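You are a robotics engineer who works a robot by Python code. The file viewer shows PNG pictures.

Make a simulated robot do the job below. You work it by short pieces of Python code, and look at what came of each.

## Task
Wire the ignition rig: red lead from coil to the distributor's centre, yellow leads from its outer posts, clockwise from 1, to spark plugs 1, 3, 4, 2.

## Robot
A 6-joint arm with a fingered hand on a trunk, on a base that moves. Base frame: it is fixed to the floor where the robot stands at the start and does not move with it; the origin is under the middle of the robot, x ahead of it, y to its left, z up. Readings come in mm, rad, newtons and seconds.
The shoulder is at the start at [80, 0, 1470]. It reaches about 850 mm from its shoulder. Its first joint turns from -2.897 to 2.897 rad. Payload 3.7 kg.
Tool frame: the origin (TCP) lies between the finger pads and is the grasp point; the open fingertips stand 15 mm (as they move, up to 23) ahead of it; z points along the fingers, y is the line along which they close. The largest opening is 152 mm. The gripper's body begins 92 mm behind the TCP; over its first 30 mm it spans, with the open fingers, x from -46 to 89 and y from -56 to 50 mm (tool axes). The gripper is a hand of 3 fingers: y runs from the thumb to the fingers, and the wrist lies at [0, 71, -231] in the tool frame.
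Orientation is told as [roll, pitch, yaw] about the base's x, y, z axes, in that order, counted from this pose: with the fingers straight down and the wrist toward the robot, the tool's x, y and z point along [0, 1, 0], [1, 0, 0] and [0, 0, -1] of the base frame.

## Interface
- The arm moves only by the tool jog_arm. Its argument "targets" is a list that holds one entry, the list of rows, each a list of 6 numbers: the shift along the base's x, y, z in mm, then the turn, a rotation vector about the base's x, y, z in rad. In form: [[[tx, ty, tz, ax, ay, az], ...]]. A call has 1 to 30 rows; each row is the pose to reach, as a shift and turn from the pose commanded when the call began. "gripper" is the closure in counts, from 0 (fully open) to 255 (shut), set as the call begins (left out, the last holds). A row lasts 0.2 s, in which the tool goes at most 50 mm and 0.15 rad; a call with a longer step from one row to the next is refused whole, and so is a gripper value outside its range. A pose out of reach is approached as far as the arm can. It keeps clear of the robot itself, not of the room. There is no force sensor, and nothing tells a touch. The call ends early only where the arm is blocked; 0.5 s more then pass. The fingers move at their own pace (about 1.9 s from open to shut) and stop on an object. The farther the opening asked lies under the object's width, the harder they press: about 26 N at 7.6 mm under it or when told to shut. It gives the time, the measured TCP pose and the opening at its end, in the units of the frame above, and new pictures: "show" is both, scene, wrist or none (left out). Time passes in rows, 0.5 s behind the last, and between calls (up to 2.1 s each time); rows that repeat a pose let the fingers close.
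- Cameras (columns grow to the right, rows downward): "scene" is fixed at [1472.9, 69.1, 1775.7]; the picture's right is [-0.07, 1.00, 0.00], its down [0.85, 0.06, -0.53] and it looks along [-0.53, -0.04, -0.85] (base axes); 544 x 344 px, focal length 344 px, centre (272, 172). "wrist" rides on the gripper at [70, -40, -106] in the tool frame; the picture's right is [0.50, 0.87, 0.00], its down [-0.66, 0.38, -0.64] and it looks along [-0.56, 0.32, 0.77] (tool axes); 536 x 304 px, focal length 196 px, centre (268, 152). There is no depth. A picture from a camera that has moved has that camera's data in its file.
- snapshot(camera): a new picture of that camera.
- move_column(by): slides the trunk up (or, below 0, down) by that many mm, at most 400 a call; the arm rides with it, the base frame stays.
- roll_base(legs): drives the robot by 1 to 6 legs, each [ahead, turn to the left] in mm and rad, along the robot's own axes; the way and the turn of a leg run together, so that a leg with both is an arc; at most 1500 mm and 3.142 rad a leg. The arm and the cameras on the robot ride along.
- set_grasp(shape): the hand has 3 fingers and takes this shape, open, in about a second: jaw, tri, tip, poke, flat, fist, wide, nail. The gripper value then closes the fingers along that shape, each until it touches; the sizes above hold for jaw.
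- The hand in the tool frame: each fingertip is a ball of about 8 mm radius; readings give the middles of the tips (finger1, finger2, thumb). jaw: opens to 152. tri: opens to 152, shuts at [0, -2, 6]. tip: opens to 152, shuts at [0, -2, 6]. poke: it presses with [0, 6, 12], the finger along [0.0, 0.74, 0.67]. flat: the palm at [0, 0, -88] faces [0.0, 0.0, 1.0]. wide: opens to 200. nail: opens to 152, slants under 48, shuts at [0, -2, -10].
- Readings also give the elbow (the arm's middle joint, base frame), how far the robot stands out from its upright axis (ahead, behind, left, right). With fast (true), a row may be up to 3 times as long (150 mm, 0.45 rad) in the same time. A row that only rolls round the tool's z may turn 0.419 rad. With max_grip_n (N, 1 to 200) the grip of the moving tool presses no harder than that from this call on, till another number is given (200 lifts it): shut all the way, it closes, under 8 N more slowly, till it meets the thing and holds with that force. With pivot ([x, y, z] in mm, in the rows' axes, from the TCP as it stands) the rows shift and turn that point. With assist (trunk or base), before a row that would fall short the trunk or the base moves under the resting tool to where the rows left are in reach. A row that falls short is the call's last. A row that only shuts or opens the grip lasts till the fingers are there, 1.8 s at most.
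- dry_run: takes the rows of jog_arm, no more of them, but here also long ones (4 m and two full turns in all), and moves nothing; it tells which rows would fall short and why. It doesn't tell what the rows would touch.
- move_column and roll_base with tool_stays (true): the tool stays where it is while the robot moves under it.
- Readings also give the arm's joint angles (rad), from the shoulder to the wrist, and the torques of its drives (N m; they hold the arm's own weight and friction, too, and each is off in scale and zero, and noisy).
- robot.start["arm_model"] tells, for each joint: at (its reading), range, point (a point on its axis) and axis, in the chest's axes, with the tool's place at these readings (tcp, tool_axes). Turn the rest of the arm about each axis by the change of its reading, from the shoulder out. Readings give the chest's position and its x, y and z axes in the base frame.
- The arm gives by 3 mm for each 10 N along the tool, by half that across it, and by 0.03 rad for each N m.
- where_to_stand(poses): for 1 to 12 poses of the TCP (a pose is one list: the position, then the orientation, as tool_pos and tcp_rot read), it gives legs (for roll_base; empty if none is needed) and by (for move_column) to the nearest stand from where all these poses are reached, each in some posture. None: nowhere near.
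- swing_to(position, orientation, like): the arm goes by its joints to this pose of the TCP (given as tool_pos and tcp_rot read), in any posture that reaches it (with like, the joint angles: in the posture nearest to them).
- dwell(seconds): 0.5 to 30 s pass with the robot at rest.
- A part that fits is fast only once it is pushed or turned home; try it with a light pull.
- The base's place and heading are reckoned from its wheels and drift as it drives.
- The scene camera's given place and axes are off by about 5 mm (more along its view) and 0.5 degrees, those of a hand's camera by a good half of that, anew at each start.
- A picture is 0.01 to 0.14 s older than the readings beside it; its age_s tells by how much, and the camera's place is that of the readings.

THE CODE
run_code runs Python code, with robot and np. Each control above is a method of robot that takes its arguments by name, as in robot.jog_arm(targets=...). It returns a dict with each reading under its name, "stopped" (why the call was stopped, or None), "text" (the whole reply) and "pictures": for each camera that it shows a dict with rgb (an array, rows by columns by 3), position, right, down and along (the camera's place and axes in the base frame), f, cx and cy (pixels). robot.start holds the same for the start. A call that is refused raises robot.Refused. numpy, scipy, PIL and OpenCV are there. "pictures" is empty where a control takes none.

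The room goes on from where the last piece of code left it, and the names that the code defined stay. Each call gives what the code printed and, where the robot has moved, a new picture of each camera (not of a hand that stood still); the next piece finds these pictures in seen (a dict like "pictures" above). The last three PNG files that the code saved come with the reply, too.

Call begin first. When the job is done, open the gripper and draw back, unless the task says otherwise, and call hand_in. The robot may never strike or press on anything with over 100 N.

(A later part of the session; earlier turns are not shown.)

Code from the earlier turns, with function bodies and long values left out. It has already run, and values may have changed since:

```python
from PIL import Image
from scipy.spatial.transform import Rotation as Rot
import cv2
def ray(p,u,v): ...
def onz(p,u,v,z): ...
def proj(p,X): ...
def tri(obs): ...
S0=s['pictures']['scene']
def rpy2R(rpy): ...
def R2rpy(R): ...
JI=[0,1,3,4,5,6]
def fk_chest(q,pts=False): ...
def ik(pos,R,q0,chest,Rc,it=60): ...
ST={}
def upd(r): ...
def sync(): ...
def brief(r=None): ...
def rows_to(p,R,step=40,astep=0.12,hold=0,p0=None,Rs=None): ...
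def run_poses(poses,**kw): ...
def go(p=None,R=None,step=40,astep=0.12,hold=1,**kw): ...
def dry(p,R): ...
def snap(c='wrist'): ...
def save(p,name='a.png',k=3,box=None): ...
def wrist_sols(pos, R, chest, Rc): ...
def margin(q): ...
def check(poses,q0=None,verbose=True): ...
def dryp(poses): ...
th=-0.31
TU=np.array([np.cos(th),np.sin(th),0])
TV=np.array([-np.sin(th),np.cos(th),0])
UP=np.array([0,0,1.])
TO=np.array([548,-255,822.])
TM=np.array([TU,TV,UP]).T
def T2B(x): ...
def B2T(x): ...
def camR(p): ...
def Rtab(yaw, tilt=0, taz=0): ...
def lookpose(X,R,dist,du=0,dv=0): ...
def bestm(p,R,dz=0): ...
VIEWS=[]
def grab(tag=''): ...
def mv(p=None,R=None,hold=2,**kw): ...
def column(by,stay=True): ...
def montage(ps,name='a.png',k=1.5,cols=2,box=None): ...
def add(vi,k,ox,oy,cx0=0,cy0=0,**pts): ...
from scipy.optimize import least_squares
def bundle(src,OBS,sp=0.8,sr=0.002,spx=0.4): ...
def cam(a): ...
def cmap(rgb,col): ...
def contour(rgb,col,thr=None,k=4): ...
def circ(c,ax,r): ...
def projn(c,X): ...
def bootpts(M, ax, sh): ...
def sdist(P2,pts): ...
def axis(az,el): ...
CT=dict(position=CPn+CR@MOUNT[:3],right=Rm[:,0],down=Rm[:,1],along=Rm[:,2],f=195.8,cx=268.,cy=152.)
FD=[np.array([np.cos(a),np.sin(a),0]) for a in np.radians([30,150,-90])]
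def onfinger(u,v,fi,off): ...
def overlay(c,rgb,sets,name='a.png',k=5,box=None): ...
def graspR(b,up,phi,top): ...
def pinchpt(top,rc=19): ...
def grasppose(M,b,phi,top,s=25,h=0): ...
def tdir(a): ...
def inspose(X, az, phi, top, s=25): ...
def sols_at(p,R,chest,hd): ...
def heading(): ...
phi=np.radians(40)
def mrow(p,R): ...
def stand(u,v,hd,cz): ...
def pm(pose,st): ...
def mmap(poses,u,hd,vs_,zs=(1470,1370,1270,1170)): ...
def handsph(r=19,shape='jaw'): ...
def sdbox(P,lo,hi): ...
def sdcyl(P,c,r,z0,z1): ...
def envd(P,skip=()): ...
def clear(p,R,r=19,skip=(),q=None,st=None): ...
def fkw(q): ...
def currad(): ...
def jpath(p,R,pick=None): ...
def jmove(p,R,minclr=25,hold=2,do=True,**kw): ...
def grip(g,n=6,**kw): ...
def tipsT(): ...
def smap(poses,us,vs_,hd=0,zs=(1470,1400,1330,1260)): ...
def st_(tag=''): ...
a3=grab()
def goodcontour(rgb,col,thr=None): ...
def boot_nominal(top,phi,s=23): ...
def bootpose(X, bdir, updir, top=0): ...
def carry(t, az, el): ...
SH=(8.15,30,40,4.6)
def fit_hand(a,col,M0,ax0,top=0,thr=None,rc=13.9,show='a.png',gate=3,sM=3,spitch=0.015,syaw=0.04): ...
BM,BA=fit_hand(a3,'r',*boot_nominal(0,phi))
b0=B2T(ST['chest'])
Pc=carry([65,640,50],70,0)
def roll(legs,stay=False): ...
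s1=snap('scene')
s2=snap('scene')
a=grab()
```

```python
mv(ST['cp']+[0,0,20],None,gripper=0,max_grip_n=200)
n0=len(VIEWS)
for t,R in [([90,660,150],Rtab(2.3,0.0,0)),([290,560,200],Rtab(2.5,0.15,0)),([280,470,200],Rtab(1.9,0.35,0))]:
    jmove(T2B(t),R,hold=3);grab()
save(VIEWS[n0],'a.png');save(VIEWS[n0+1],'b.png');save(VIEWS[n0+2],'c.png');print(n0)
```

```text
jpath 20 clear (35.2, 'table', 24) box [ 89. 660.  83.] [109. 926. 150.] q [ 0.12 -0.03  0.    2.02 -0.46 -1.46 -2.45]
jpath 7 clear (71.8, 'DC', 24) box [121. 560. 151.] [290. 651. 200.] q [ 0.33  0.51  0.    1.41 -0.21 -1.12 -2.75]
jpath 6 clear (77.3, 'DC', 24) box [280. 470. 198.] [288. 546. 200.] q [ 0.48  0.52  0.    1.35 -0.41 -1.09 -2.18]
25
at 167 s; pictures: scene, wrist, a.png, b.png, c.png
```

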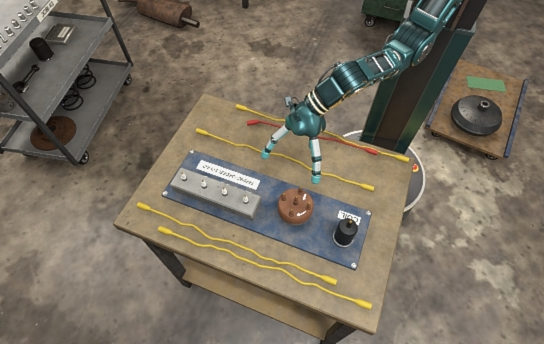

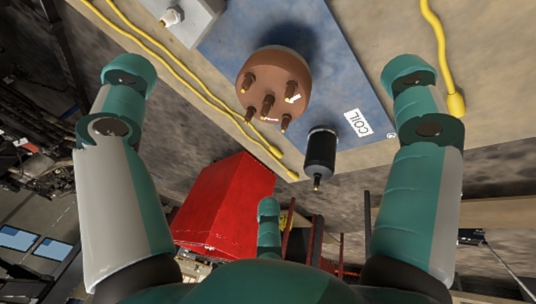

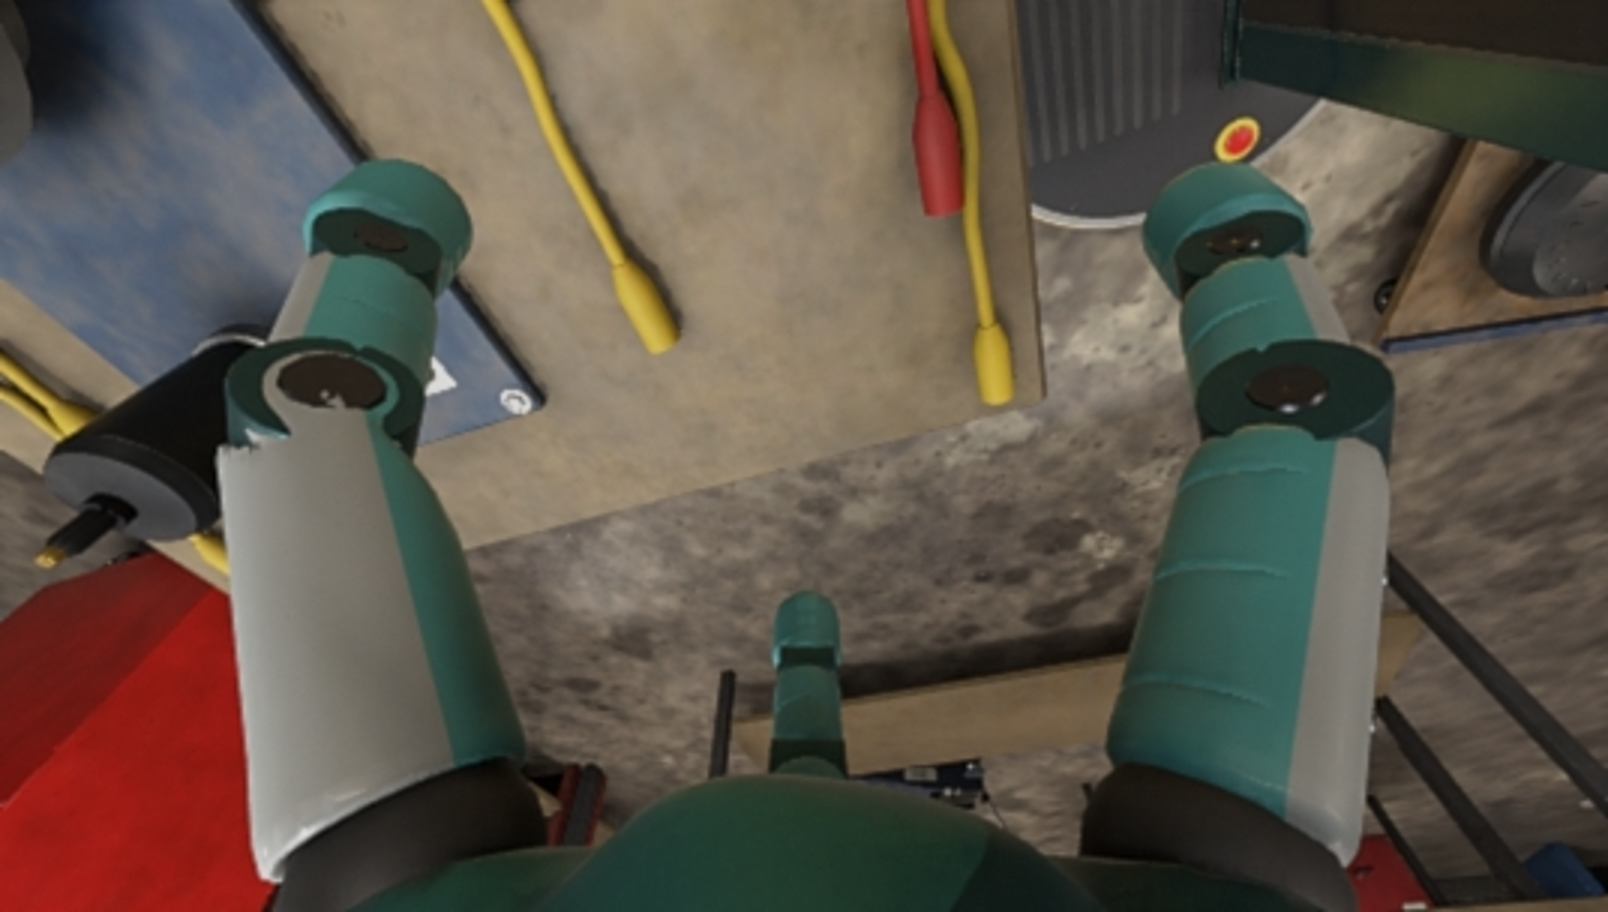

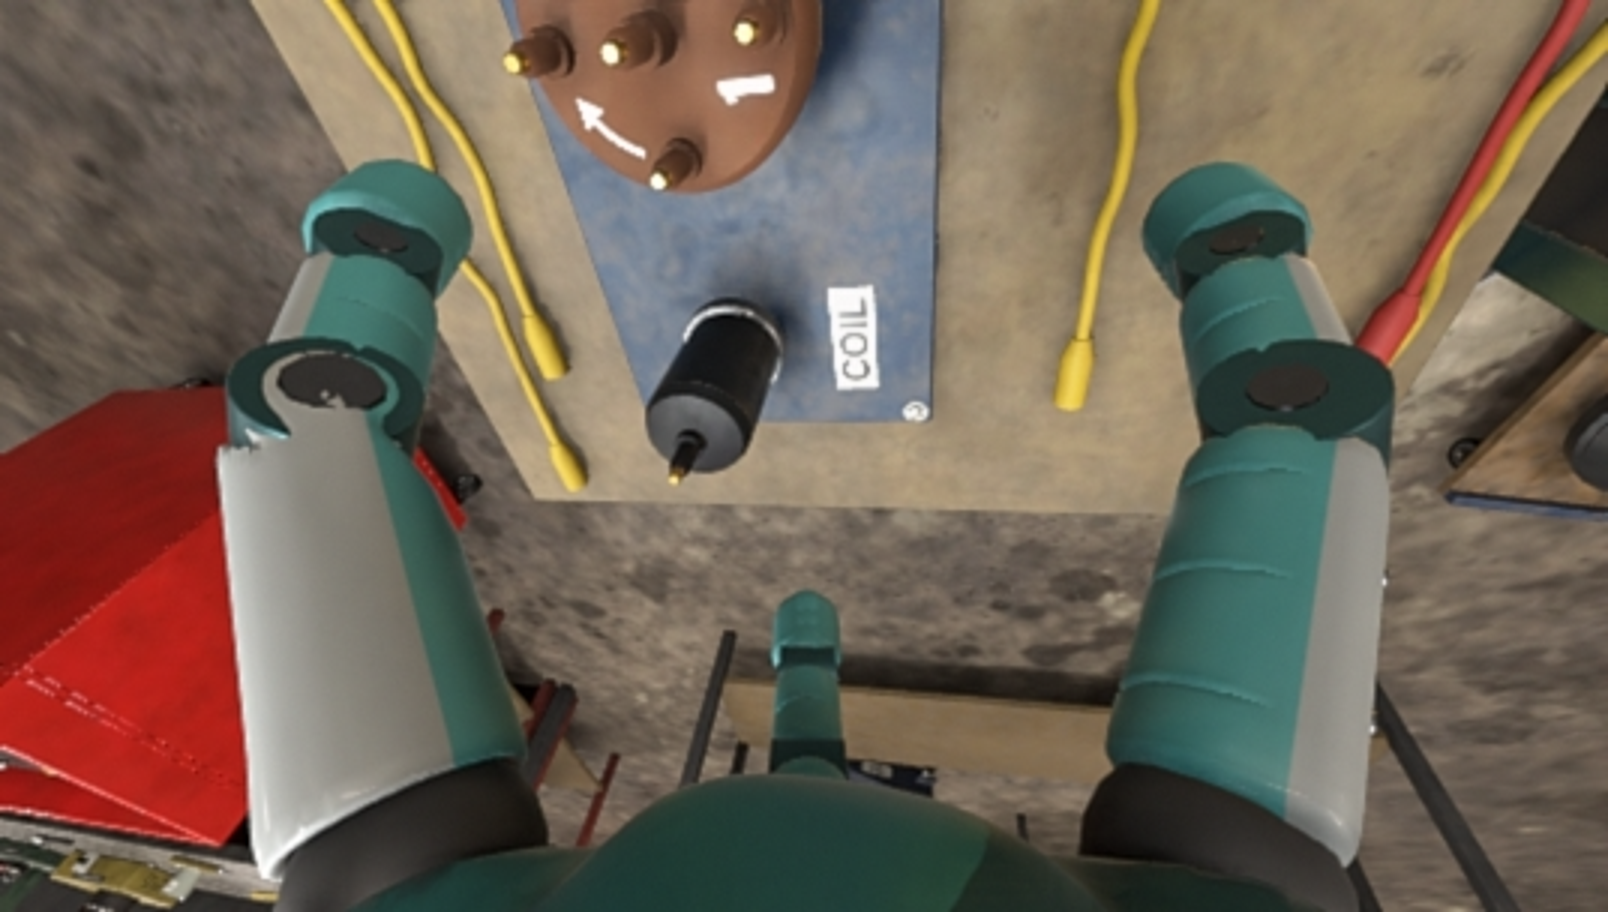

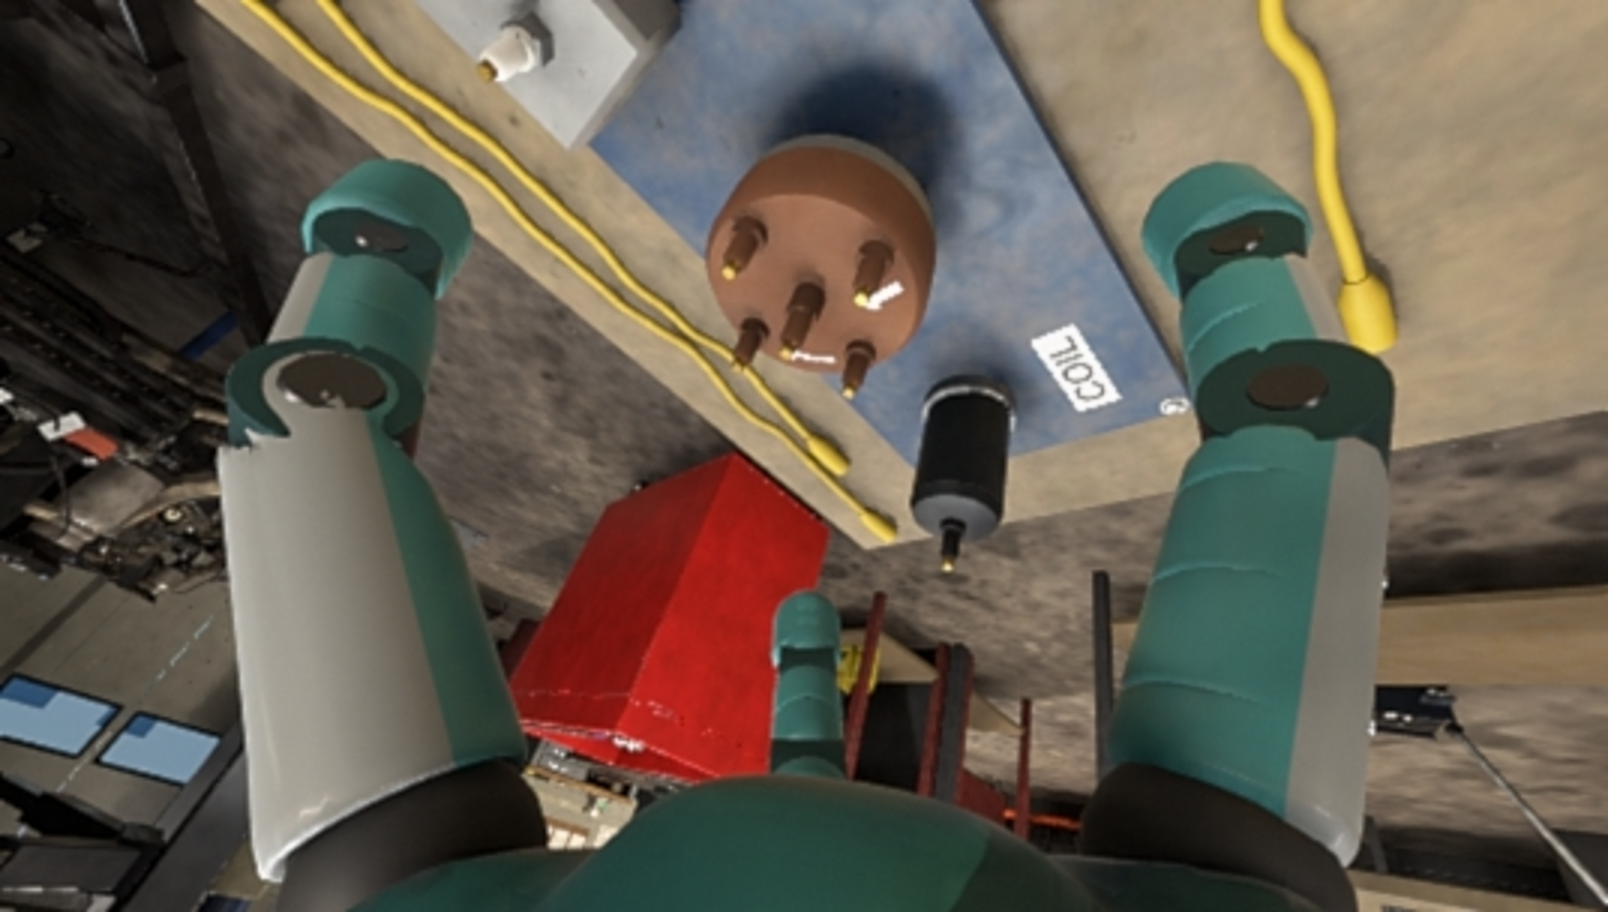

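```python
POSTS={'CO':(373.1,643,127.3),'DC':(353.05,489.2,117.2),'DF':(390,489.2,107),'DL':(353.1,526.2,107),'DN':(316.1,489.2,107),'DR':(353.05,452.2,107),'P1':(387.1,349.1,84),'P2':(387.1,281.1,84),'P3':(387.1,213.1,84),'P4':(387.1,145.1,84)}
LM=dict(POSTS);LM['sNL']=(269,692.5,10)
TRUE0=(TO.copy(),th)
def setframe(o,t):
    global TO,th,TU,TV,TM
    TO=np.array(o,float);th=t;TU=np.array([np.cos(th),np.sin(th),0]);TV=np.array([-np.sin(th),np.cos(th),0]);TM=np.array([TU,TV,UP]).T
def reloc(obs,k=3,apply=True,syaw=0.05):
    # obs: {view index:{name:(X,Y)}} in pixels of a picture enlarged k times
    vs=list(obs);cs={v:cam(VIEWS[v]) for v in vs};ctr=np.array([370,450,0.]);c0=T2B(ctr)
    def W(x,t): return c0+x[:3]+Rot.from_rotvec([0,0,th+x[3]]).as_matrix()@(np.array(t)-ctr)
    def f(x,full=False):
        res=[];D=x[4:].reshape(-1,6)
        for i,v in enumerate(vs):
            c=cs[v];R=Rot.from_rotvec(D[i,3:]).as_matrix();cc=dict(c,position=c['position']+D[i,:3],right=R@c['right'],down=R@c['down'],along=R@c['along'])
            for n,uv in obs[v].items(): res+=list(projn(cc,W(x,LM[n]))[0]-np.array(uv)/k)
        if full:return np.array(res)
        return np.r_[np.array(res)/0.35,(D[:,:3]/0.7).ravel(),(D[:,3:]/0.0015).ravel(),x[2]/1.0,x[3]/syaw]
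    r=least_squares(f,np.zeros(4+6*len(vs)),loss='soft_l1',f_scale=2);x=r.x
    print('shift',x[:3]@TM,'yaw %.4f'%x[3],'res max %.2f rms %.2f'%(abs(f(x,True)).max(),f(x,True).std()),'view dev',x[4:].reshape(-1,6)[:,:3].round(1).tolist())
    if apply:setframe(W(x,[0,0,0]),th+x[3])
reloc({25:dict(CO=(44,561),sNL=(515,401)),26:dict(DF=(513,64),DC=(610,52),DN=(744,32),DL=(659,180),CO=(674,480),sNL=(915,411)),27:dict(P1=(485,71),DR=(730,272),DN=(861,299),DC=(786,354),DL=(848,394),CO=(947,569),sNL=(1174,406))})
def ortho(c,z,box,sc=2.0):
    # picture seen from above: table u upward, table v to the left
    u0,u1,v0,v1=box;uu=u1-(np.arange(int((u1-u0)*sc))+0.5)/sc;vv=v1-(np.arange(int((v1-v0)*sc))+0.5)/sc
    Vv,Uu=np.meshgrid(vv,uu);o,M_=c.get('frame',(TO,TM))
    X=o+np.stack([Uu,Vv,np.full_like(Uu,z)],-1).reshape(-1,3)@M_.T
    P=projn(c,X).reshape(*Uu.shape,2).astype(np.float32)-0.5
    P[(((X-c['position'])@c['along'])<=0).reshape(Uu.shape)]=-10
    im=cv2.remap(c['rgb'],P[...,0],P[...,1],cv2.INTER_CUBIC)
    stp=50 if sc<3 else 10
    for u in range(int(np.ceil(u0/stp))*stp,int(u1),stp):
        y=int((u1-u)*sc);im[y:y+1,::4]=(0,255,255);cv2.putText(im,str(u),(2,y-2),0,0.45,(0,255,255),1)
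    for v in range(int(np.ceil(v0/stp))*stp,int(v1),stp):
        x_=int((v1-v)*sc);im[::4,x_:x_+1]=(0,255,255);cv2.putText(im,str(v),(x_+2,12),0,0.45,(0,255,255),1)
    return im
# calibrate the scene camera to the table frame
SOBS=[('CO',(1001,567)),('DC',(785,469)),('DN',(803,433)),('DR',(735,457)),('DL',(838,495)),('DF',(765,522)),('P1',(583,464)),('P2',(497,433)),('P3',(412,401)),('P4',(329,373)),('sNL',(1075,530))]
TMt=Rot.from_rotvec([0,0,TRUE0[1]]).as_matrix()
def scam(x,p=None):
    R=Rot.from_rotvec(x[3:]).as_matrix();p=p or S0
    return dict(position=np.array(S0['position'])+x[:3],right=R@S0['right'],down=R@S0['down'],along=R@S0['along'],f=S0['f'],cx=272.,cy=172.,rgb=p['rgb'],frame=(TRUE0[0],TMt))
ex=[((54.8,524.5,8.5),(937,252))]
f=lambda x:np.r_[np.concatenate([projn(scam(x),TRUE0[0]+TMt@np.array(t))[0]-(np.array(uv)/4+[100,80]) for t,uv in [(LM[n],uv) for n,uv in SOBS]+ex])/0.4,x[:3]/10,x[3:]/0.015]
SX=least_squares(f,np.zeros(6)).x;print(SX,abs(f(SX)).max())
def topview(name='a.png',z=5,box=(-60,630,-60,860),sc=1.6):
    im=ortho(scam(SX,snap('scene')),z,box,sc);Image.fromarray(im).save(name)
jmove(T2B([150,850,260]),Rtab(2.5,0.3,0.8));topview()
```

```text
shift [-5.96  8.03  0.65] yaw 0.0086 res max 0.62 rms 0.23 view dev [[-0.2, -1.1, -0.1], [0.3, 0.0, 0.4], [-0.1, 1.0, -0.7]]
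[-3.57  3.01 -1.23 -0.   -0.01  0.  ] 1.4809343595379687
jpath 13 clear (90.4, 'DC', 24) box [150. 498. 203.] [293. 850. 260.] q [-0.36  0.16  0.    2.21 -0.49 -1.71 -2.24]
at 170 s; pictures: scene, wrist, a.png
```

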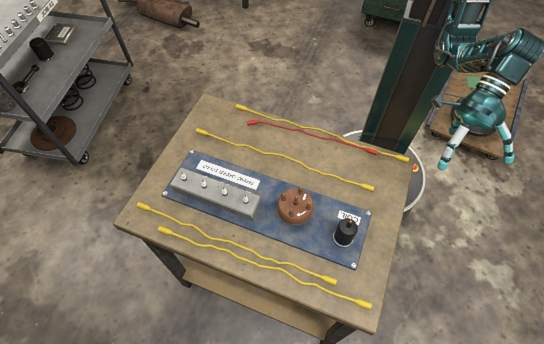

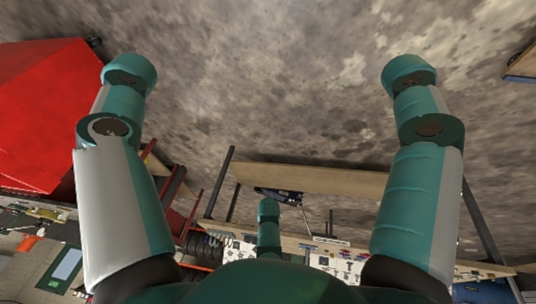

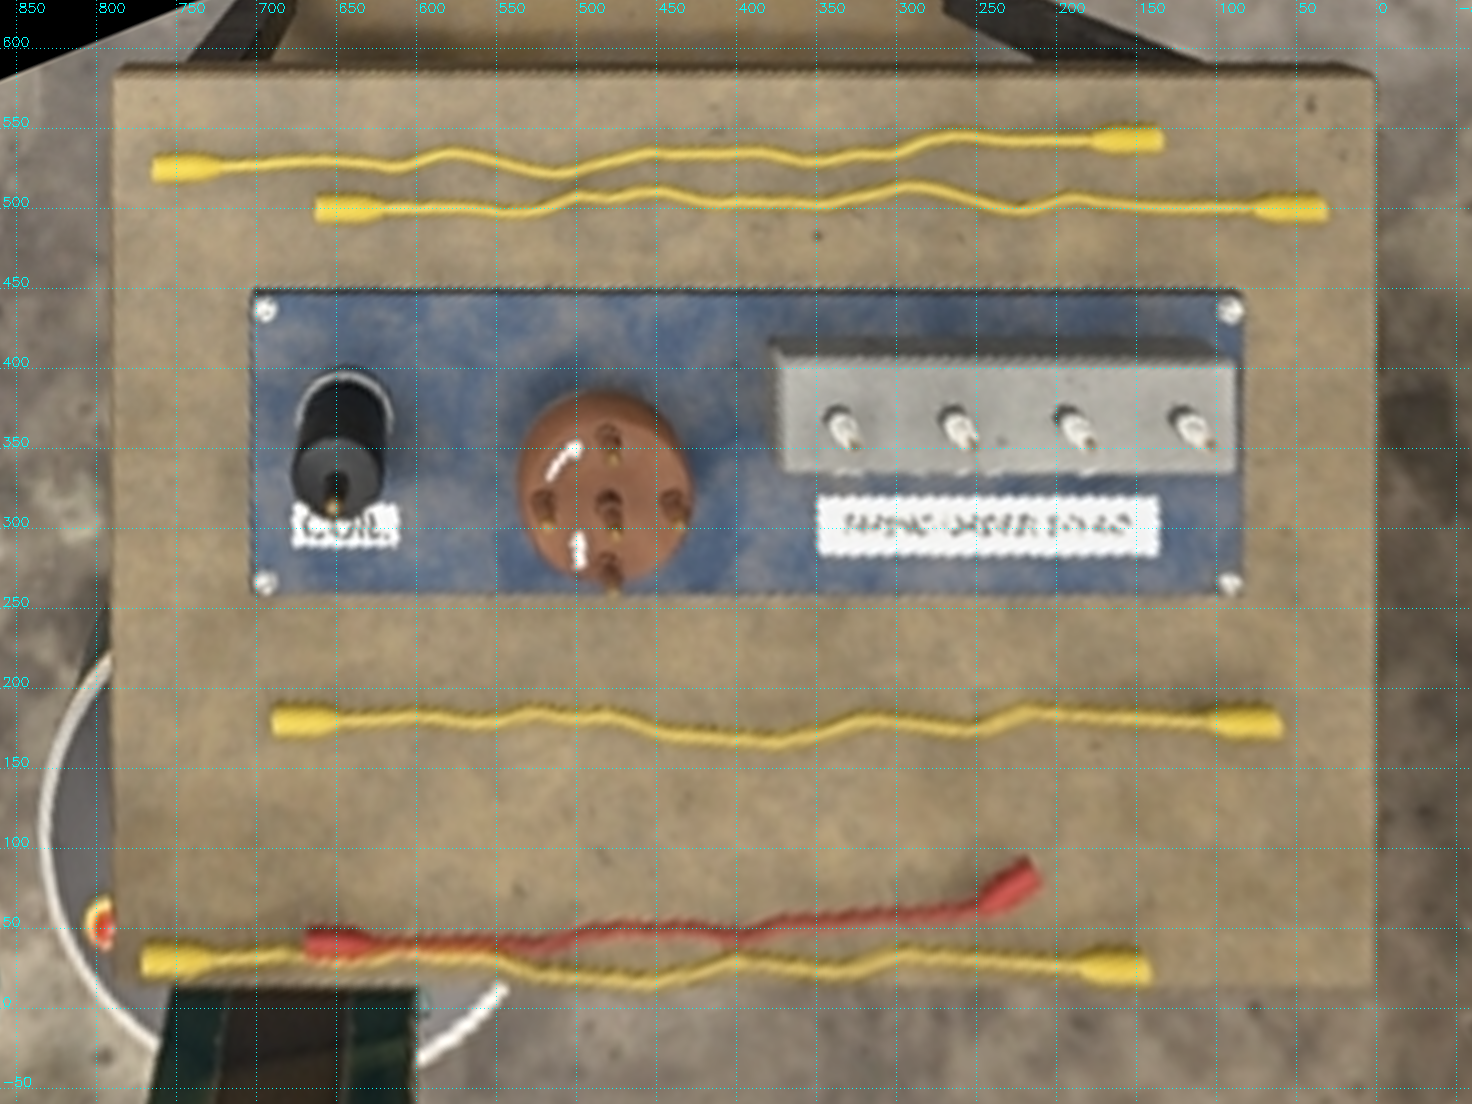

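```python
def fit_table(views,col,g,z=8.3,gate=8,thr=None,show='a.png',freez=False):
    # g = (u,v,az_deg) of the mouth and its direction
    cs=[cam(a) for a in views];x=np.array([g[0],g[1],np.radians(g[2])*30,z]);x0=x.copy()
    un=lambda x:(T2B([x[0],x[1],x[3]]),-tdir(x[2]/30))
    P=[goodcontour(c['rgb'],col,thr or (0.2 if col=='r' else None)) for c in cs]
    for gt in (gate,gate*0.6,3,2,1.5):
        M,ax=un(x);sel=[]
        for c,pts in zip(cs,P):
            d=sdist(projn(c,bootpts(M,ax,SH)),pts);t=projn(c,[M+ax*20,M+ax*37]);e=(t[1]-t[0])/np.linalg.norm(t[1]-t[0])
            sel.append(pts[(abs(d)<gt)&((pts-t[1])@e<0)])
        def f(x):
            M,ax=un(x);B=bootpts(M,ax,SH)
            return np.r_[np.concatenate([sdist(projn(c,B),p) for c,p in zip(cs,sel)]),(x[3]-z)*(0.3 if freez else 30),(x[:3]-x0[:3])*0.05]
        r=least_squares(f,x,loss='soft_l1',f_scale=0.5);x=r.x
    M,ax=un(x);print('boot at',x[:2],'z %.1f'%x[3],'az %.1f'%np.degrees(x[2]/30),'n',[len(p) for p in sel],'rms %.2f'%r.fun[:-4].std())
    if show:
        ims=[]
        for c,p in zip(cs,sel):
            b=projn(c,M+ax*20)[0].astype(int);box=(b[0]-70,b[1]-60,b[0]+70,b[1]+60)
            im=overlay(c,c['rgb'],[(bootpts(M,ax,SH),(0,255,0),True)],None,5,box)
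            for q in p: cv2.circle(im,tuple(((q-box[:2])*5).astype(int)),1,(0,0,255),-1)
            ims.append(im)
        Image.fromarray(np.hstack(ims)).save(show)
    return np.array([x[0],x[1],np.degrees(x[2]/30)])
def gpose(g,ph=40,top=0,s=24,h=0,z=8.3):
    b=tdir(np.radians(g[2]));R=graspR(b,UP,np.radians(ph),top)
    return T2B([g[0],g[1],z+h])-b*s-R@pinchpt(top,16),R
g=np.array([82,214,-55.])
for cz in (0,-70,-140):print(cz,bestm(*gpose(g,h=0),cz),bestm(*gpose(g,h=60),cz))
jmove(*gpose(g,h=60),do=False)
```

```text
0 (-1, None) (np.float64(0.7120522119591509), array([ 1.24,  0.51,  0.  ,  0.75,  0.79, -1.11,  0.22]))
-70 (np.float64(0.7937012219857881), array([ 1.24,  0.49,  0.  ,  0.83,  0.77, -1.15,  0.27])) (np.float64(0.6500601624100253), array([ 1.24,  0.43,  0.  ,  1.17,  0.7 , -1.36,  0.46]))
-140 (np.float64(0.619488692814891), array([ 1.24,  0.43,  0.  ,  1.21,  0.7 , -1.39,  0.49])) (np.float64(0.4483162792323703), array([ 1.24,  0.44,  0.  ,  1.42,  0.68, -1.56,  0.63]))
jpath 41 clear (26.5, 'cap', 24) box [ 69. 233.  78.] [313. 847. 255.] q [ 1.24  0.51  0.    0.75  0.79 -1.11  0.22]
at 170 s; pictures: none, as the robot has not moved
```

```python
def ipose(post,az,dz,ph=40,top=0,s=24):
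    R=graspR(-UP,tdir(np.radians(az)),np.radians(ph),top);return T2B(np.array(POSTS[post])+[0,0,dz+s])-R@pinchpt(top,16),R
def bq(pose,st):
    so=[q for q in sols_at(*pose,*st) if q[5]<-0.2 and abs(q[0])<2.0]
    if not so:return -1,None
    q=max(so,key=margin);return min(margin(q),-q[5]-0.1),q
def search(g,post,azs,stands,ph=40,top=0,zs=(1470,1420,1370,1320,1270,1220),nshow=3,hg=45):
    for az in azs:
        out=[]
        for (u,v,hd) in stands:
            for cz in zs:
                st=stand(u,v,hd,cz);r=[]
                for P in (gpose(g,ph,top),gpose(g,ph,top,h=hg),ipose(post,az,-28,ph,top),ipose(post,az,30,ph,top)):
                    r.append(bq(P,st))
                    if r[-1][0]<0:break
                else: out.append((min(x[0] for x in r),u,v,hd,cz,r[0][1],r[2][1]))
        out.sort(key=lambda x:-x[0]);seen_=set();k=0
        for o in out:
            if o[1:3] in seen_:continue
            seen_.add(o[1:3]);print(post,az,'m %.2f'%o[0],'at',o[1:5],o[5][JI],o[6][JI]);k+=1
            if k>=nshow:break
        if not out:print(post,az,'none')
NEAR=[(-305,v,0) for v in range(100,950,75)]
search(g,'DC',(-120,-135,-150,150,135),NEAR)
search(g,'CO',(-120,-135,-150,180),NEAR)
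```

```text
DC -120 m 0.40 at (-305, 175, 0, 1370) [-0.77 -0.24  1.89 -0.54 -1.13  2.61] [-0.4   0.54  1.14 -0.   -0.5  -2.49]
DC -120 m 0.39 at (-305, 700, 0, 1320) [ 1.18  0.33  1.41  0.68 -1.44  0.57] [ 0.67  0.91  0.61  1.16 -1.09  2.37]
DC -120 m 0.34 at (-305, 625, 0, 1420) [ 1.09  0.15  1.29  0.72 -1.16  0.44] [ 0.55  0.83  0.37  1.36 -0.88  2.05]
DC -135 m 0.41 at (-305, 250, 0, 1370) [-0.45 -0.37  1.99 -0.35 -0.96  2.29] [-0.36  0.41  1.37 -0.35 -0.63 -2.13]
DC -135 m 0.40 at (-305, 175, 0, 1370) [-0.77 -0.24  1.89 -0.54 -1.13  2.61] [-0.51  0.52  1.18 -0.6  -0.63 -1.84]
DC -135 m 0.38 at (-305, 700, 0, 1420) [ 1.18  0.39  0.91  0.77 -1.12  0.28] [ 0.64  0.76  0.52  1.31 -0.74  2.21]
DC -150 m 0.60 at (-305, 250, 0, 1420) [-0.45 -0.35  1.78 -0.41 -0.79  2.38] [-0.48  0.43  1.14 -0.94 -0.7  -1.43]
DC -150 m 0.52 at (-305, 325, 0, 1420) [ 0.01 -0.39  1.81  0.02 -0.68  1.72] [-0.31  0.33  1.3  -0.73 -0.62 -1.69]
DC -150 m 0.51 at (-305, 475, 0, 1370) [ 0.77 -0.24  1.89  0.55 -1.14  0.86] [ 0.07  0.28  1.57 -0.08 -0.67 -2.41]
DC 150 m 0.73 at (-305, 700, 0, 1420) [ 1.18  0.39  0.91  0.77 -1.12  0.28] [ 0.14  0.5   1.03 -1.15 -1.05 -1.1 ]
DC 150 m 0.70 at (-305, 625, 0, 1470) [ 1.09  0.22  0.98  0.81 -0.99  0.25] [-0.02  0.55  0.74 -1.27 -1.12 -0.79]
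DC 150 m 0.63 at (-305, 775, 0, 1370) [ 1.24  0.65  0.66  0.77 -1.16  0.23] [ 0.3   0.54  1.14 -1.01 -0.98 -1.35]
DC 135 m 0.63 at (-305, 775, 0, 1370) [ 1.24  0.65  0.66  0.77 -1.16  0.23] [ 0.22  0.68  0.88 -1.16 -1.23 -1.06]
DC 135 m 0.61 at (-305, 700, 0, 1420) [ 1.18  0.39  0.91  0.77 -1.12  0.28] [ 0.07  0.68  0.68 -1.22 -1.3  -0.81]
DC 135 m 0.47 at (-305, 625, 0, 1420) [ 1.09  0.15  1.29  0.72 -1.16  0.44] [-0.08  0.69  0.67 -1.2  -1.44 -0.75]
CO -120 m 0.37 at (-305, 325, 0, 1370) [ 0.01 -0.42  2.02  0.02 -0.86  1.73] [-0.39  0.62  1.04  0.02 -0.47 -2.51]
CO -120 m 0.33 at (-305, 625, 0, 1470) [ 1.09  0.22  0.98  0.81 -0.99  0.25] [ 0.24  0.62  0.63  1.34 -0.61  2.22]
CO -120 m 0.33 at (-305, 775, 0, 1370) [ 1.24  0.65  0.66  0.77 -1.16  0.23] [ 0.52  0.77  0.73  1.13 -0.95  2.43]
CO -135 m 0.51 at (-305, 475, 0, 1370) [ 0.77 -0.24  1.89  0.55 -1.14  0.86] [-0.19  0.41  1.4  -0.07 -0.63 -2.42]
CO -135 m 0.41 at (-305, 400, 0, 1370) [ 0.46 -0.37  1.99  0.38 -0.97  1.17] [-0.35  0.48  1.29 -0.34 -0.62 -2.13]
CO -135 m 0.41 at (-305, 250, 0, 1370) [-0.45 -0.37  1.99 -0.35 -0.96  2.29] [-0.62  0.77  0.74 -0.92 -0.57 -1.47]
CO -150 m 0.61 at (-305, 550, 0, 1370) [ 0.97 -0.07  1.74  0.63 -1.26  0.7 ] [-0.13  0.35  1.5  -0.36 -0.71 -2.12]
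CO -150 m 0.58 at (-305, 400, 0, 1420) [ 0.46 -0.34  1.78  0.44 -0.8   1.08] [-0.46  0.5   1.06 -0.94 -0.68 -1.43]
CO -150 m 0.57 at (-305, 325, 0, 1420) [ 0.01 -0.39  1.81  0.02 -0.68  1.72] [-0.6   0.67  0.74 -1.16 -0.73 -1.13]
CO 180 m 0.85 at (-305, 550, 0, 1470) [ 0.97  0.    1.26  0.76 -0.95  0.41] [-0.36  0.49  0.89 -1.23 -0.97 -0.95]
CO 180 m 0.74 at (-305, 625, 0, 1470) [ 1.09  0.22  0.98  0.81 -0.99  0.25] [-0.19  0.4   1.03 -1.17 -0.84 -1.1 ]
CO 180 m 0.70 at (-305, 700, 0, 1420) [ 1.18  0.39  0.91  0.77 -1.12  0.28] [-0.01  0.35  1.31 -0.9  -0.8  -1.49]
at 170 s; pictures: none, as the robot has not moved
```

```python
column(-70)
grip(188,2)
jmove(T2B([120,400,200]),gpose(g)[1])
jmove(*gpose(g,h=55),hold=3);a=grab()
g=fit_table([a],'r',g)
save(a,'b.png')
```

```text
jpath 37 clear (147.1, 'DN', 24) box [120. 400. 200.] [277. 849. 295.] q [ 0.89  0.16  0.    2.06  0.54 -1.67  1.09]
jpath 7 clear (49.9, 'table', 12) box [ 69. 233.  73.] [122. 373. 181.] q [ 1.23  0.43  0.    1.14  0.71 -1.34  0.45]
boot at [ 83.18 215.53] z 8.3 az -58.1 n [11] rms 0.11
at 185 s; pictures: scene, wrist, a.png, b.png
```

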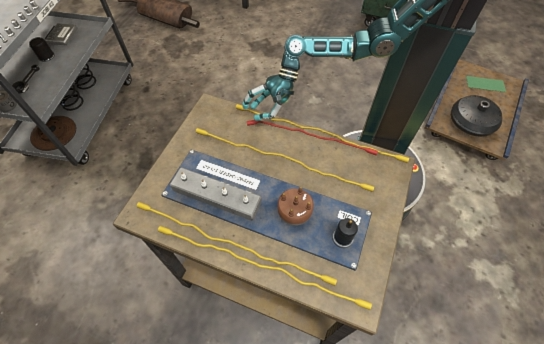

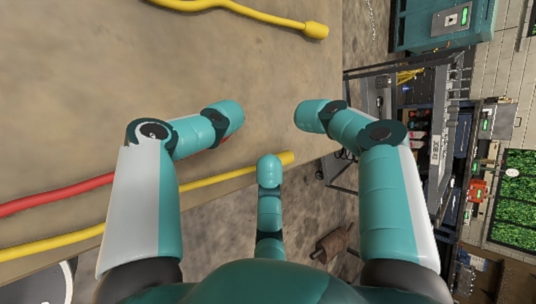

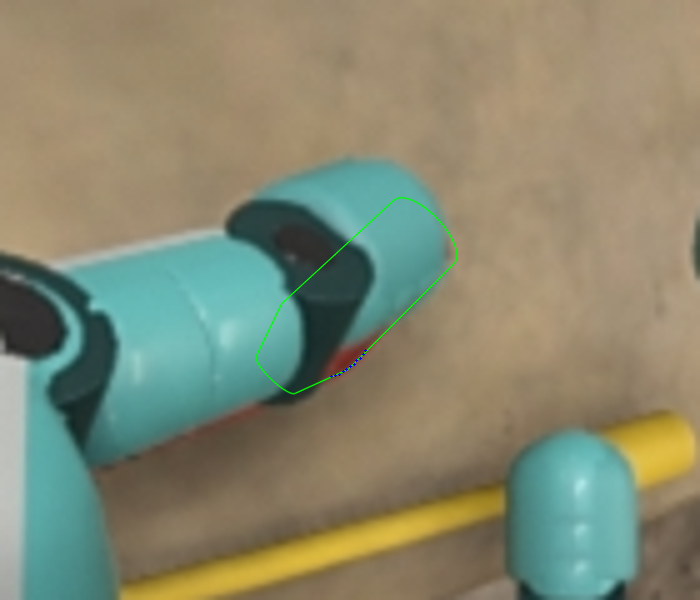

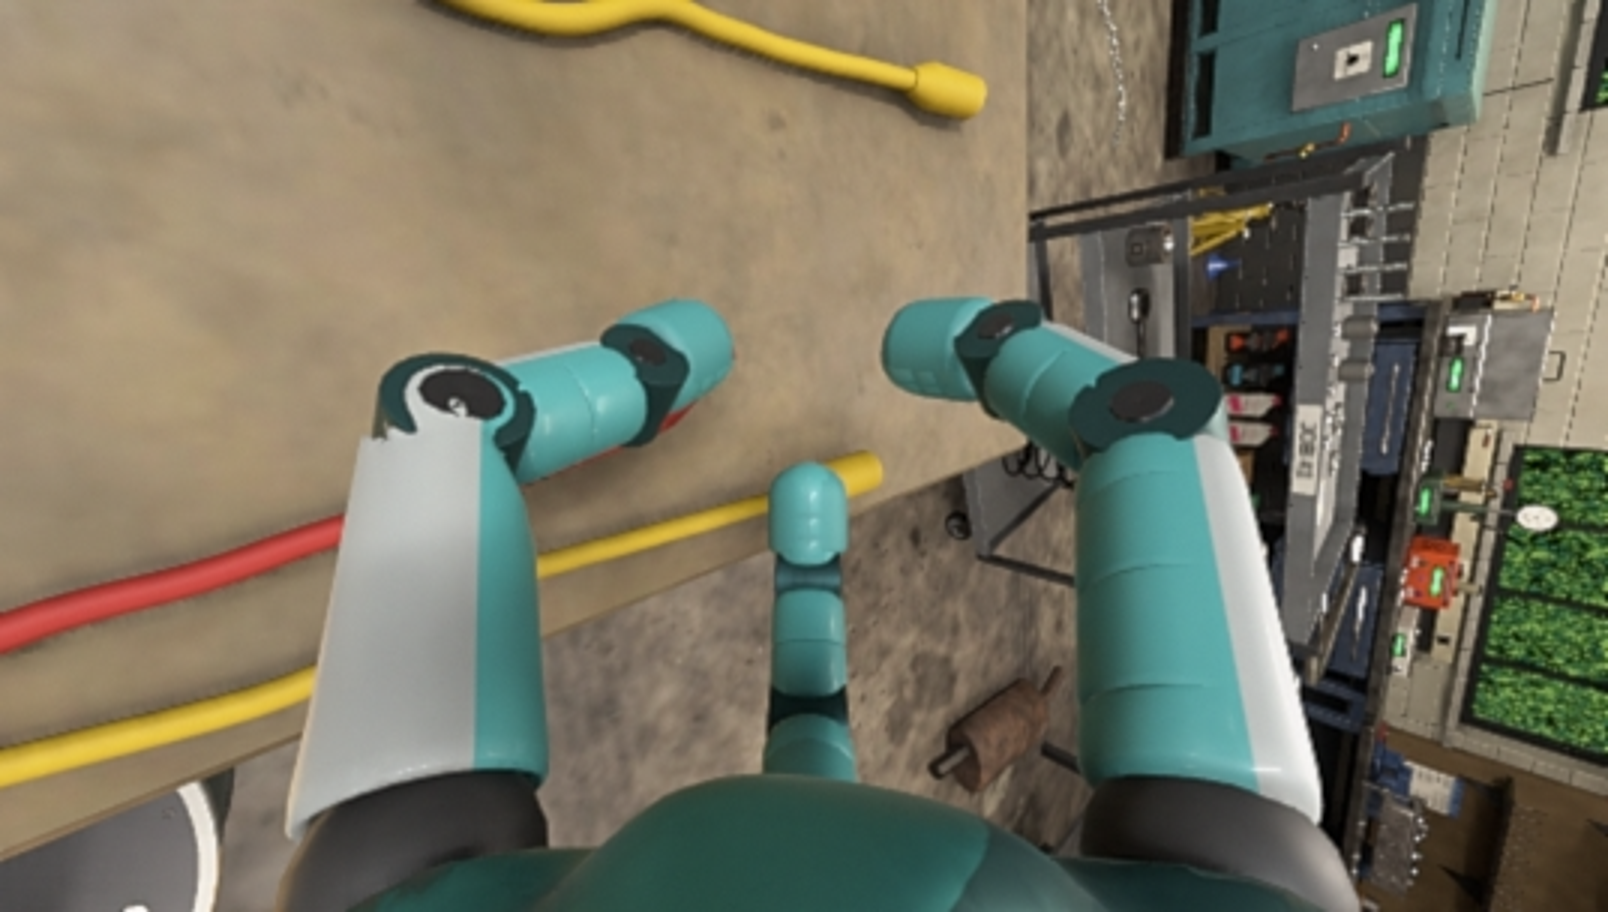

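```python
mv(*gpose(g,h=45),gripper=90,hold=5);a=grab()
mv(*gpose(g,h=24),gripper=165,hold=4);b=grab()
g=fit_table([a,b],'r',g);fit_table([a,b],'r',g,freez=True,show=None);fit_table([b],'r',g,show=None)
```

```text
boot at [ 84.76 216.07] z 8.3 az -55.0 n [109, 103] rms 0.45
boot at [ 84.68 215.19] z 7.1 az -54.9 n [108, 102] rms 0.42
boot at [ 84.86 216.61] z 8.3 az -55.1 n [104] rms 0.15
at 188 s; pictures: scene, wrist, a.png
```

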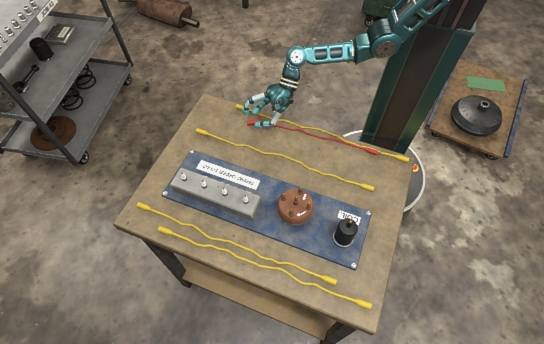

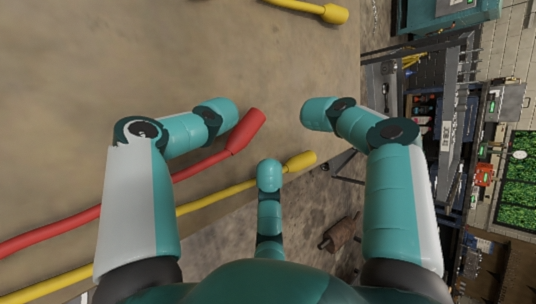

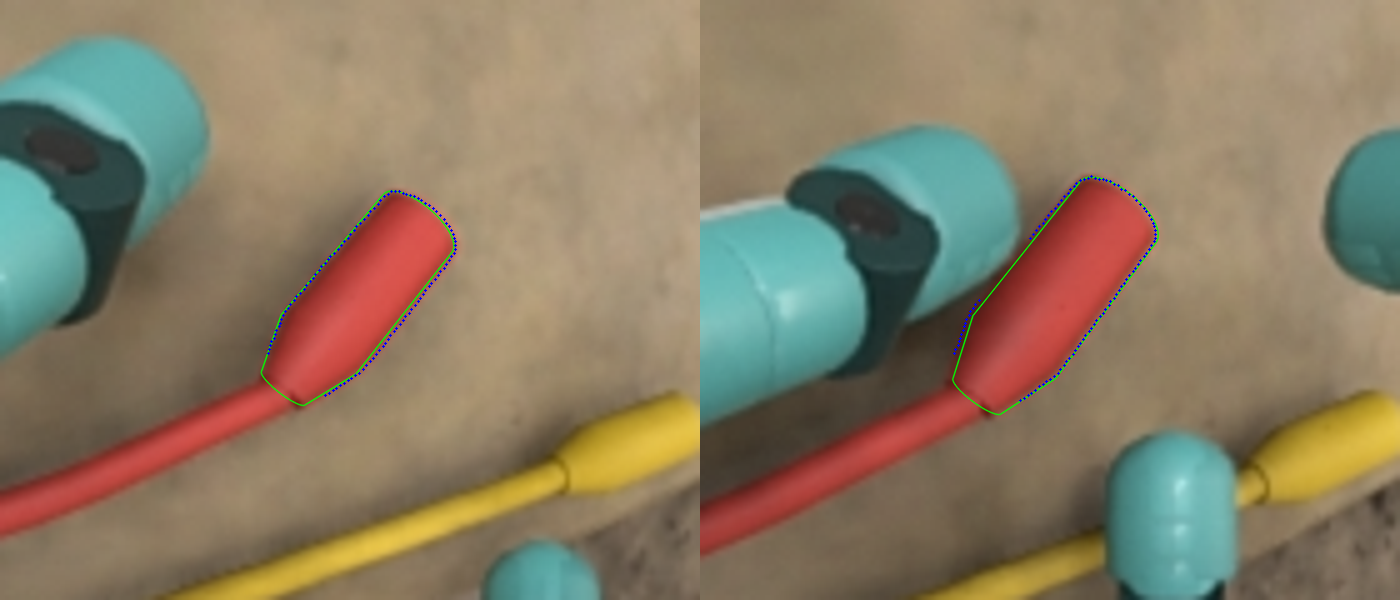

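```python
g=np.array([84.8,216.3,-55.])
def relt(g=None):
    T=tipsT();return T.round(1).tolist()
mv(*gpose(g,h=12),gripper=203,hold=3,step=10);st_('12')
mv(*gpose(g,h=2),hold=1,step=5);st_('2')
mv(*gpose(g,h=-1.5),gripper=213,hold=2);st_('213')
mv(*gpose(g,h=-3),gripper=222,hold=2);st_('222')
mv(*gpose(g,h=-3.5),gripper=240,hold=4);st_('240');L=[grab()]
mv(*gpose(g,h=15),hold=2,step=6);st_('up');L.append(grab())
for k in range(4):
    upd(robot.dwell(seconds=5));print(ST['r']['t'],ST['r']['finger_gap'],ST['r']['fingertips']);L.append(grab())
montage(L,'a.png',k=5,cols=3,box=(215,85,325,185))
```

```text
12 cmd-meas [2.04 0.7  0.44] gap 28.5 tipsT [[79.6, 221.2, 42.4], [53.9, 226.5, 17.8], [83.7, 247.4, 17.2]] tool [[18.2, 9.7, 5.0], [-17.8, 9.9, 6.1], [-0.2, -21.9, 6.7]] tq [-0.23, 9.32, -0.32, 3.43, 0.69, 0.18, -0.09]
2 cmd-meas [ 1.07 -0.23 -1.66] gap 30.6 tipsT [[81.4, 219.4, 36.3], [52.4, 227.3, 9.1], [86.1, 249.6, 8.6]] tool [[20.4, 12.0, 6.0], [-20.1, 10.9, 5.6], [0.2, -23.9, 6.8]] tq [-0.84, 8.25, -0.27, 2.19, 0.5, -0.07, 0.1]
213 cmd-meas [ 0.8   0.32 -2.06] gap 23.9 tipsT [[80.1, 221.3, 29.4], [55.8, 228.3, 8.6], [84.0, 246.3, 7.7]] tool [[16.3, 9.6, 6.2], [-16.4, 9.0, 4.4], [0.6, -19.8, 6.0]] tq [-0.32, 7.03, -0.25, 1.61, 0.3, -0.16, 0.25]
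222 cmd-meas [ 1.24  0.24 -2.06] gap 19.2 tipsT [[73.7, 230.0, 22.5], [58.7, 227.7, 8.4], [82.1, 245.6, 6.6]] tool [[6.9, 4.1, 1.6], [-13.0, 8.2, 5.5], [-0.1, -18.3, 5.6]] tq [-1.37, 7.04, -0.31, 1.35, 0.58, -0.39, 0.18]
240 cmd-meas [ 0.64  0.16 -5.56] gap 18.0 tipsT [[68.5, 237.6, 22.1], [59.7, 229.0, 10.8], [78.2, 242.5, 14.0]] tool [[-0.8, 0.2, -3.5], [-13.3, 6.9, 5.2], [0.0, -11.8, 2.8]] tq [-0.79, 5.13, -0.2, 0.21, -0.23, -0.59, 0.43]
up cmd-meas [-0.21 -2.51  0.54] gap 13.6 tipsT [[61.8, 250.8, 29.5], [62.6, 231.3, 24.3], [79.9, 245.4, 24.1]] tool [[-11.4, -5.8, -10.2], [-11.0, 6.6, 5.7], [-1.0, -13.3, 4.6]] tq [-0.12, 9.74, -0.18, 3.47, 0.71, 0.25, -0.11]
200.7 14.3 [[-7.9, -4.9, -8.1], [-11.0, 6.6, 5.7], [0.5, -12.1, 4.1]]
205.7 14.3 [[-7.9, -4.9, -8.1], [-11.0, 6.6, 5.7], [0.5, -12.1, 4.1]]
210.7 14.3 [[-7.9, -4.9, -8.1], [-11.0, 6.6, 5.7], [0.5, -12.1, 4.1]]
215.7 14.3 [[-7.9, -4.9, -8.1], [-11.0, 6.6, 5.7], [0.5, -12.1, 4.1]]
at 216 s; pictures: scene, wrist, a.png
```

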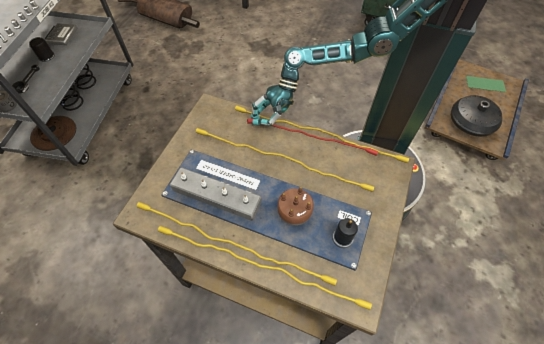

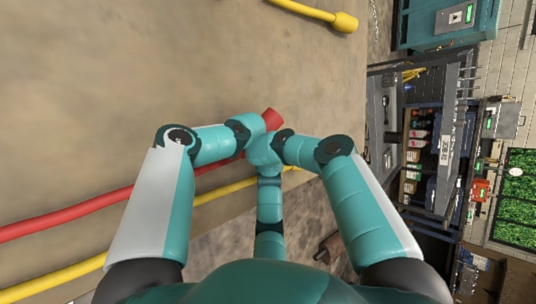

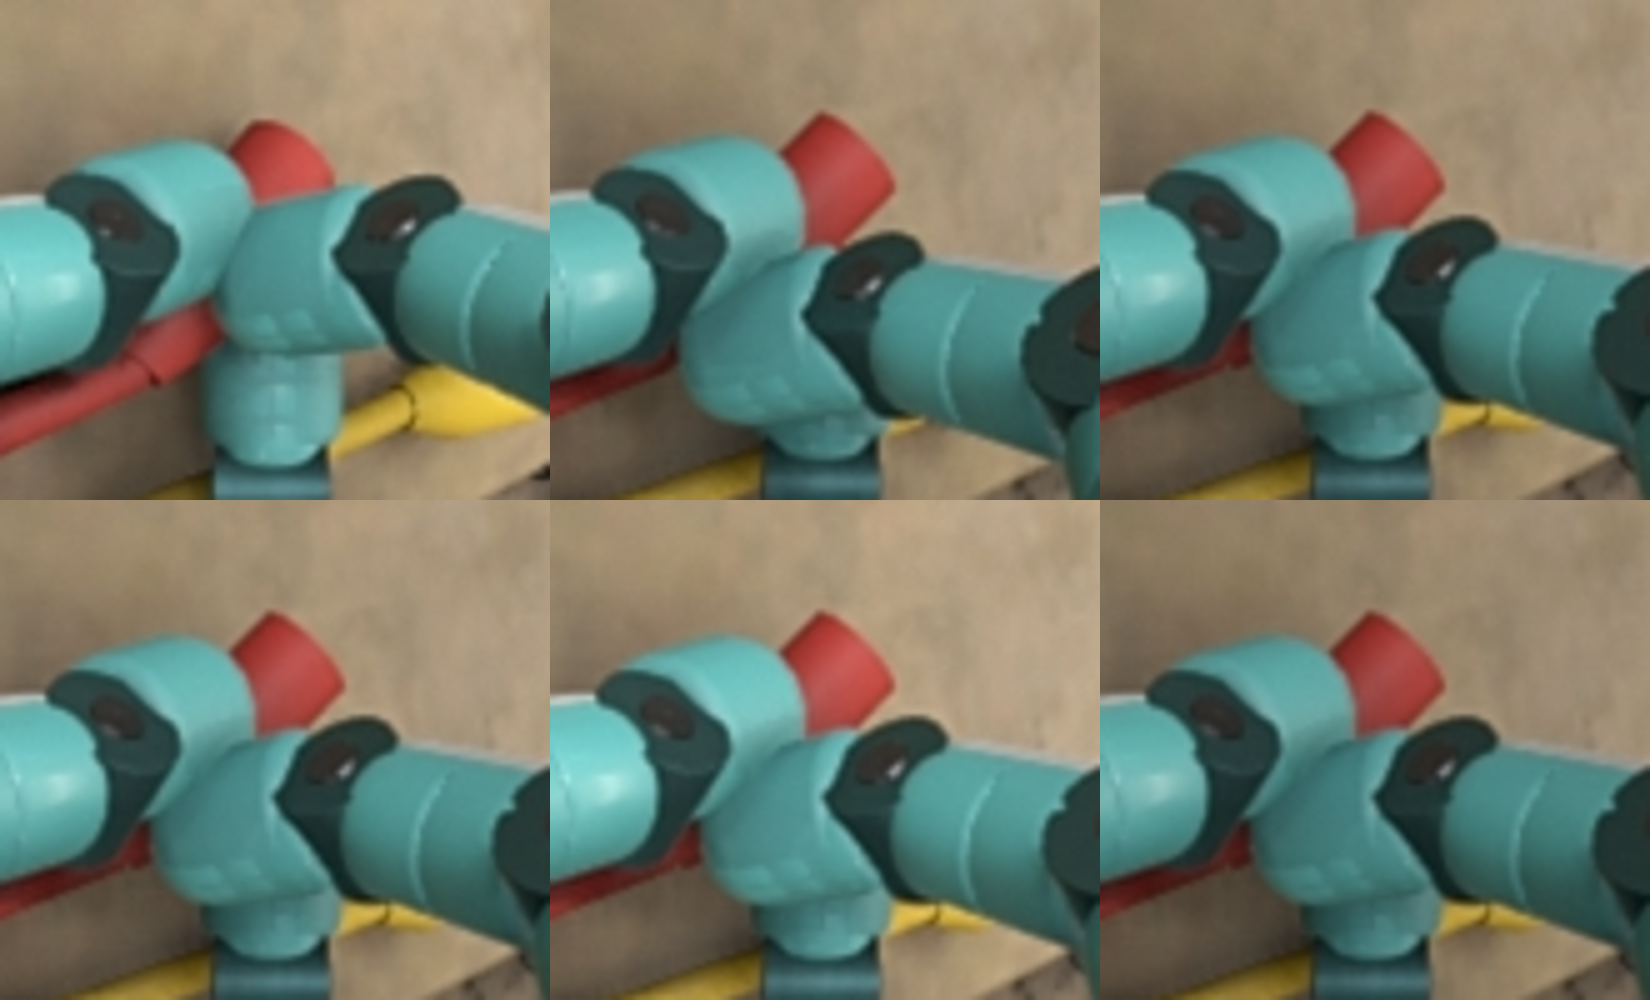

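```python
mv(*gpose(g,h=3),hold=1,step=6);grip(195,5)
mv(*gpose(g,h=24),gripper=165,hold=4,step=10);b=grab()
g=fit_table([b],'r',g)
def pick(g,ph=40,N=10,top=0,s=24,press=-1.5,z=8.3,lift=15,log=True):
    P=lambda h:gpose(g,ph,top,s,h,z)
    mv(*P(14),gripper=198,hold=3,step=10,max_grip_n=N)
    mv(*P(3),hold=1,step=5);log and st_('3')
    mv(*P(0),gripper=211,hold=2);log and st_('211')
    mv(*P(press),hold=1)
    go(gripper=255,hold=9);log and st_('shut');a=grab('shut')
    mv(*P(lift),hold=2,step=6);log and st_('up');b=grab('up')
    return a,b
L=list(pick(g,35,7))
BM,BA=fit_hand(L[0],'r',*boot_nominal(0,np.radians(35),24),show=None)
p0=ST['cp'].copy()
for k in range(4):
    ps=[(p0+UP*(8+8*np.sin(t))+TU*6*np.sin(t*0.5),ST['cR']) for t in np.linspace(0,4*np.pi,25)]
    run_poses(ps);print(ST['r']['t'],ST['r']['finger_gap'],ST['r']['fingertips']);L.append(grab())
montage(L,'b.png',k=5,cols=3,box=(215,85,325,185))
```

```text
boot at [ 87.3  215.72] z 8.3 az -55.4 n [117] rms 0.13
3 cmd-meas [ 1.07 -0.77  0.25] gap 35.5 tipsT [[83.3, 219.6, 38.7], [54.3, 226.6, 7.2], [88.8, 250.7, 7.5]] tool [[22.2, 13.5, 6.3], [-21.2, 11.6, 6.2], [-0.1, -24.9, 5.8]] tq [-0.12, 7.81, -0.26, 2.84, 0.52, 0.01, 0.04]
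211 cmd-meas [1.54 0.74 0.65] gap 25.6 tipsT [[76.5, 227.0, 26.0], [60.9, 228.7, 9.3], [83.7, 244.3, 7.4]] tool [[10.1, 6.7, 2.7], [-12.8, 7.3, 4.0], [-0.3, -17.4, 5.1]] tq [-0.77, 8.02, -0.33, 2.41, 0.74, -0.16, 0.02]
shut cmd-meas [ 1.82  0.52 -0.45] gap 20.8 tipsT [[75.7, 229.8, 22.8], [60.5, 227.7, 8.6], [83.0, 245.5, 7.2]] tool [[7.4, 4.0, 2.3], [-13.0, 8.1, 4.9], [-0.5, -17.8, 4.1]] tq [-0.89, 6.95, -0.34, 1.8, 0.62, -0.32, 0.15]
up cmd-meas [ 1.46 -1.69  1.85] gap 20.8 tipsT [[76.0, 232.0, 37.0], [60.5, 229.7, 21.9], [83.5, 247.7, 21.5]] tool [[7.4, 4.0, 2.3], [-13.7, 8.2, 5.4], [-0.5, -17.8, 4.1]] tq [-0.29, 9.37, -0.27, 3.25, 0.77, 0.33, -0.16]
in hand M [ 6.34  1.88 26.17] ax [-0.5  -0.3  -0.81] chg(lat,up,ax) [-1.54  0.25 -0.8 ] yaw,pitch [-0.36 -0.5 ] tips dist [15.54 15.27 13.45] s [18.27 25.14 27.2 ] h [15.31  1.03 -0.25] n 39 rms 0.27
233.8 20.8 [[7.4, 4.0, 2.3], [-13.7, 8.2, 5.4], [-0.5, -17.8, 4.1]]
239.3 20.8 [[7.4, 4.0, 2.3], [-13.7, 8.2, 5.4], [-0.5, -17.8, 4.1]]
244.9 20.8 [[7.4, 4.0, 2.3], [-14.0, 8.2, 5.5], [-0.5, -17.8, 4.1]]
250.5 20.8 [[7.4, 4.0, 2.3], [-14.0, 8.2, 5.5], [-0.5, -17.8, 4.1]]
at 250 s; pictures: scene, wrist, a.png, b.png
```

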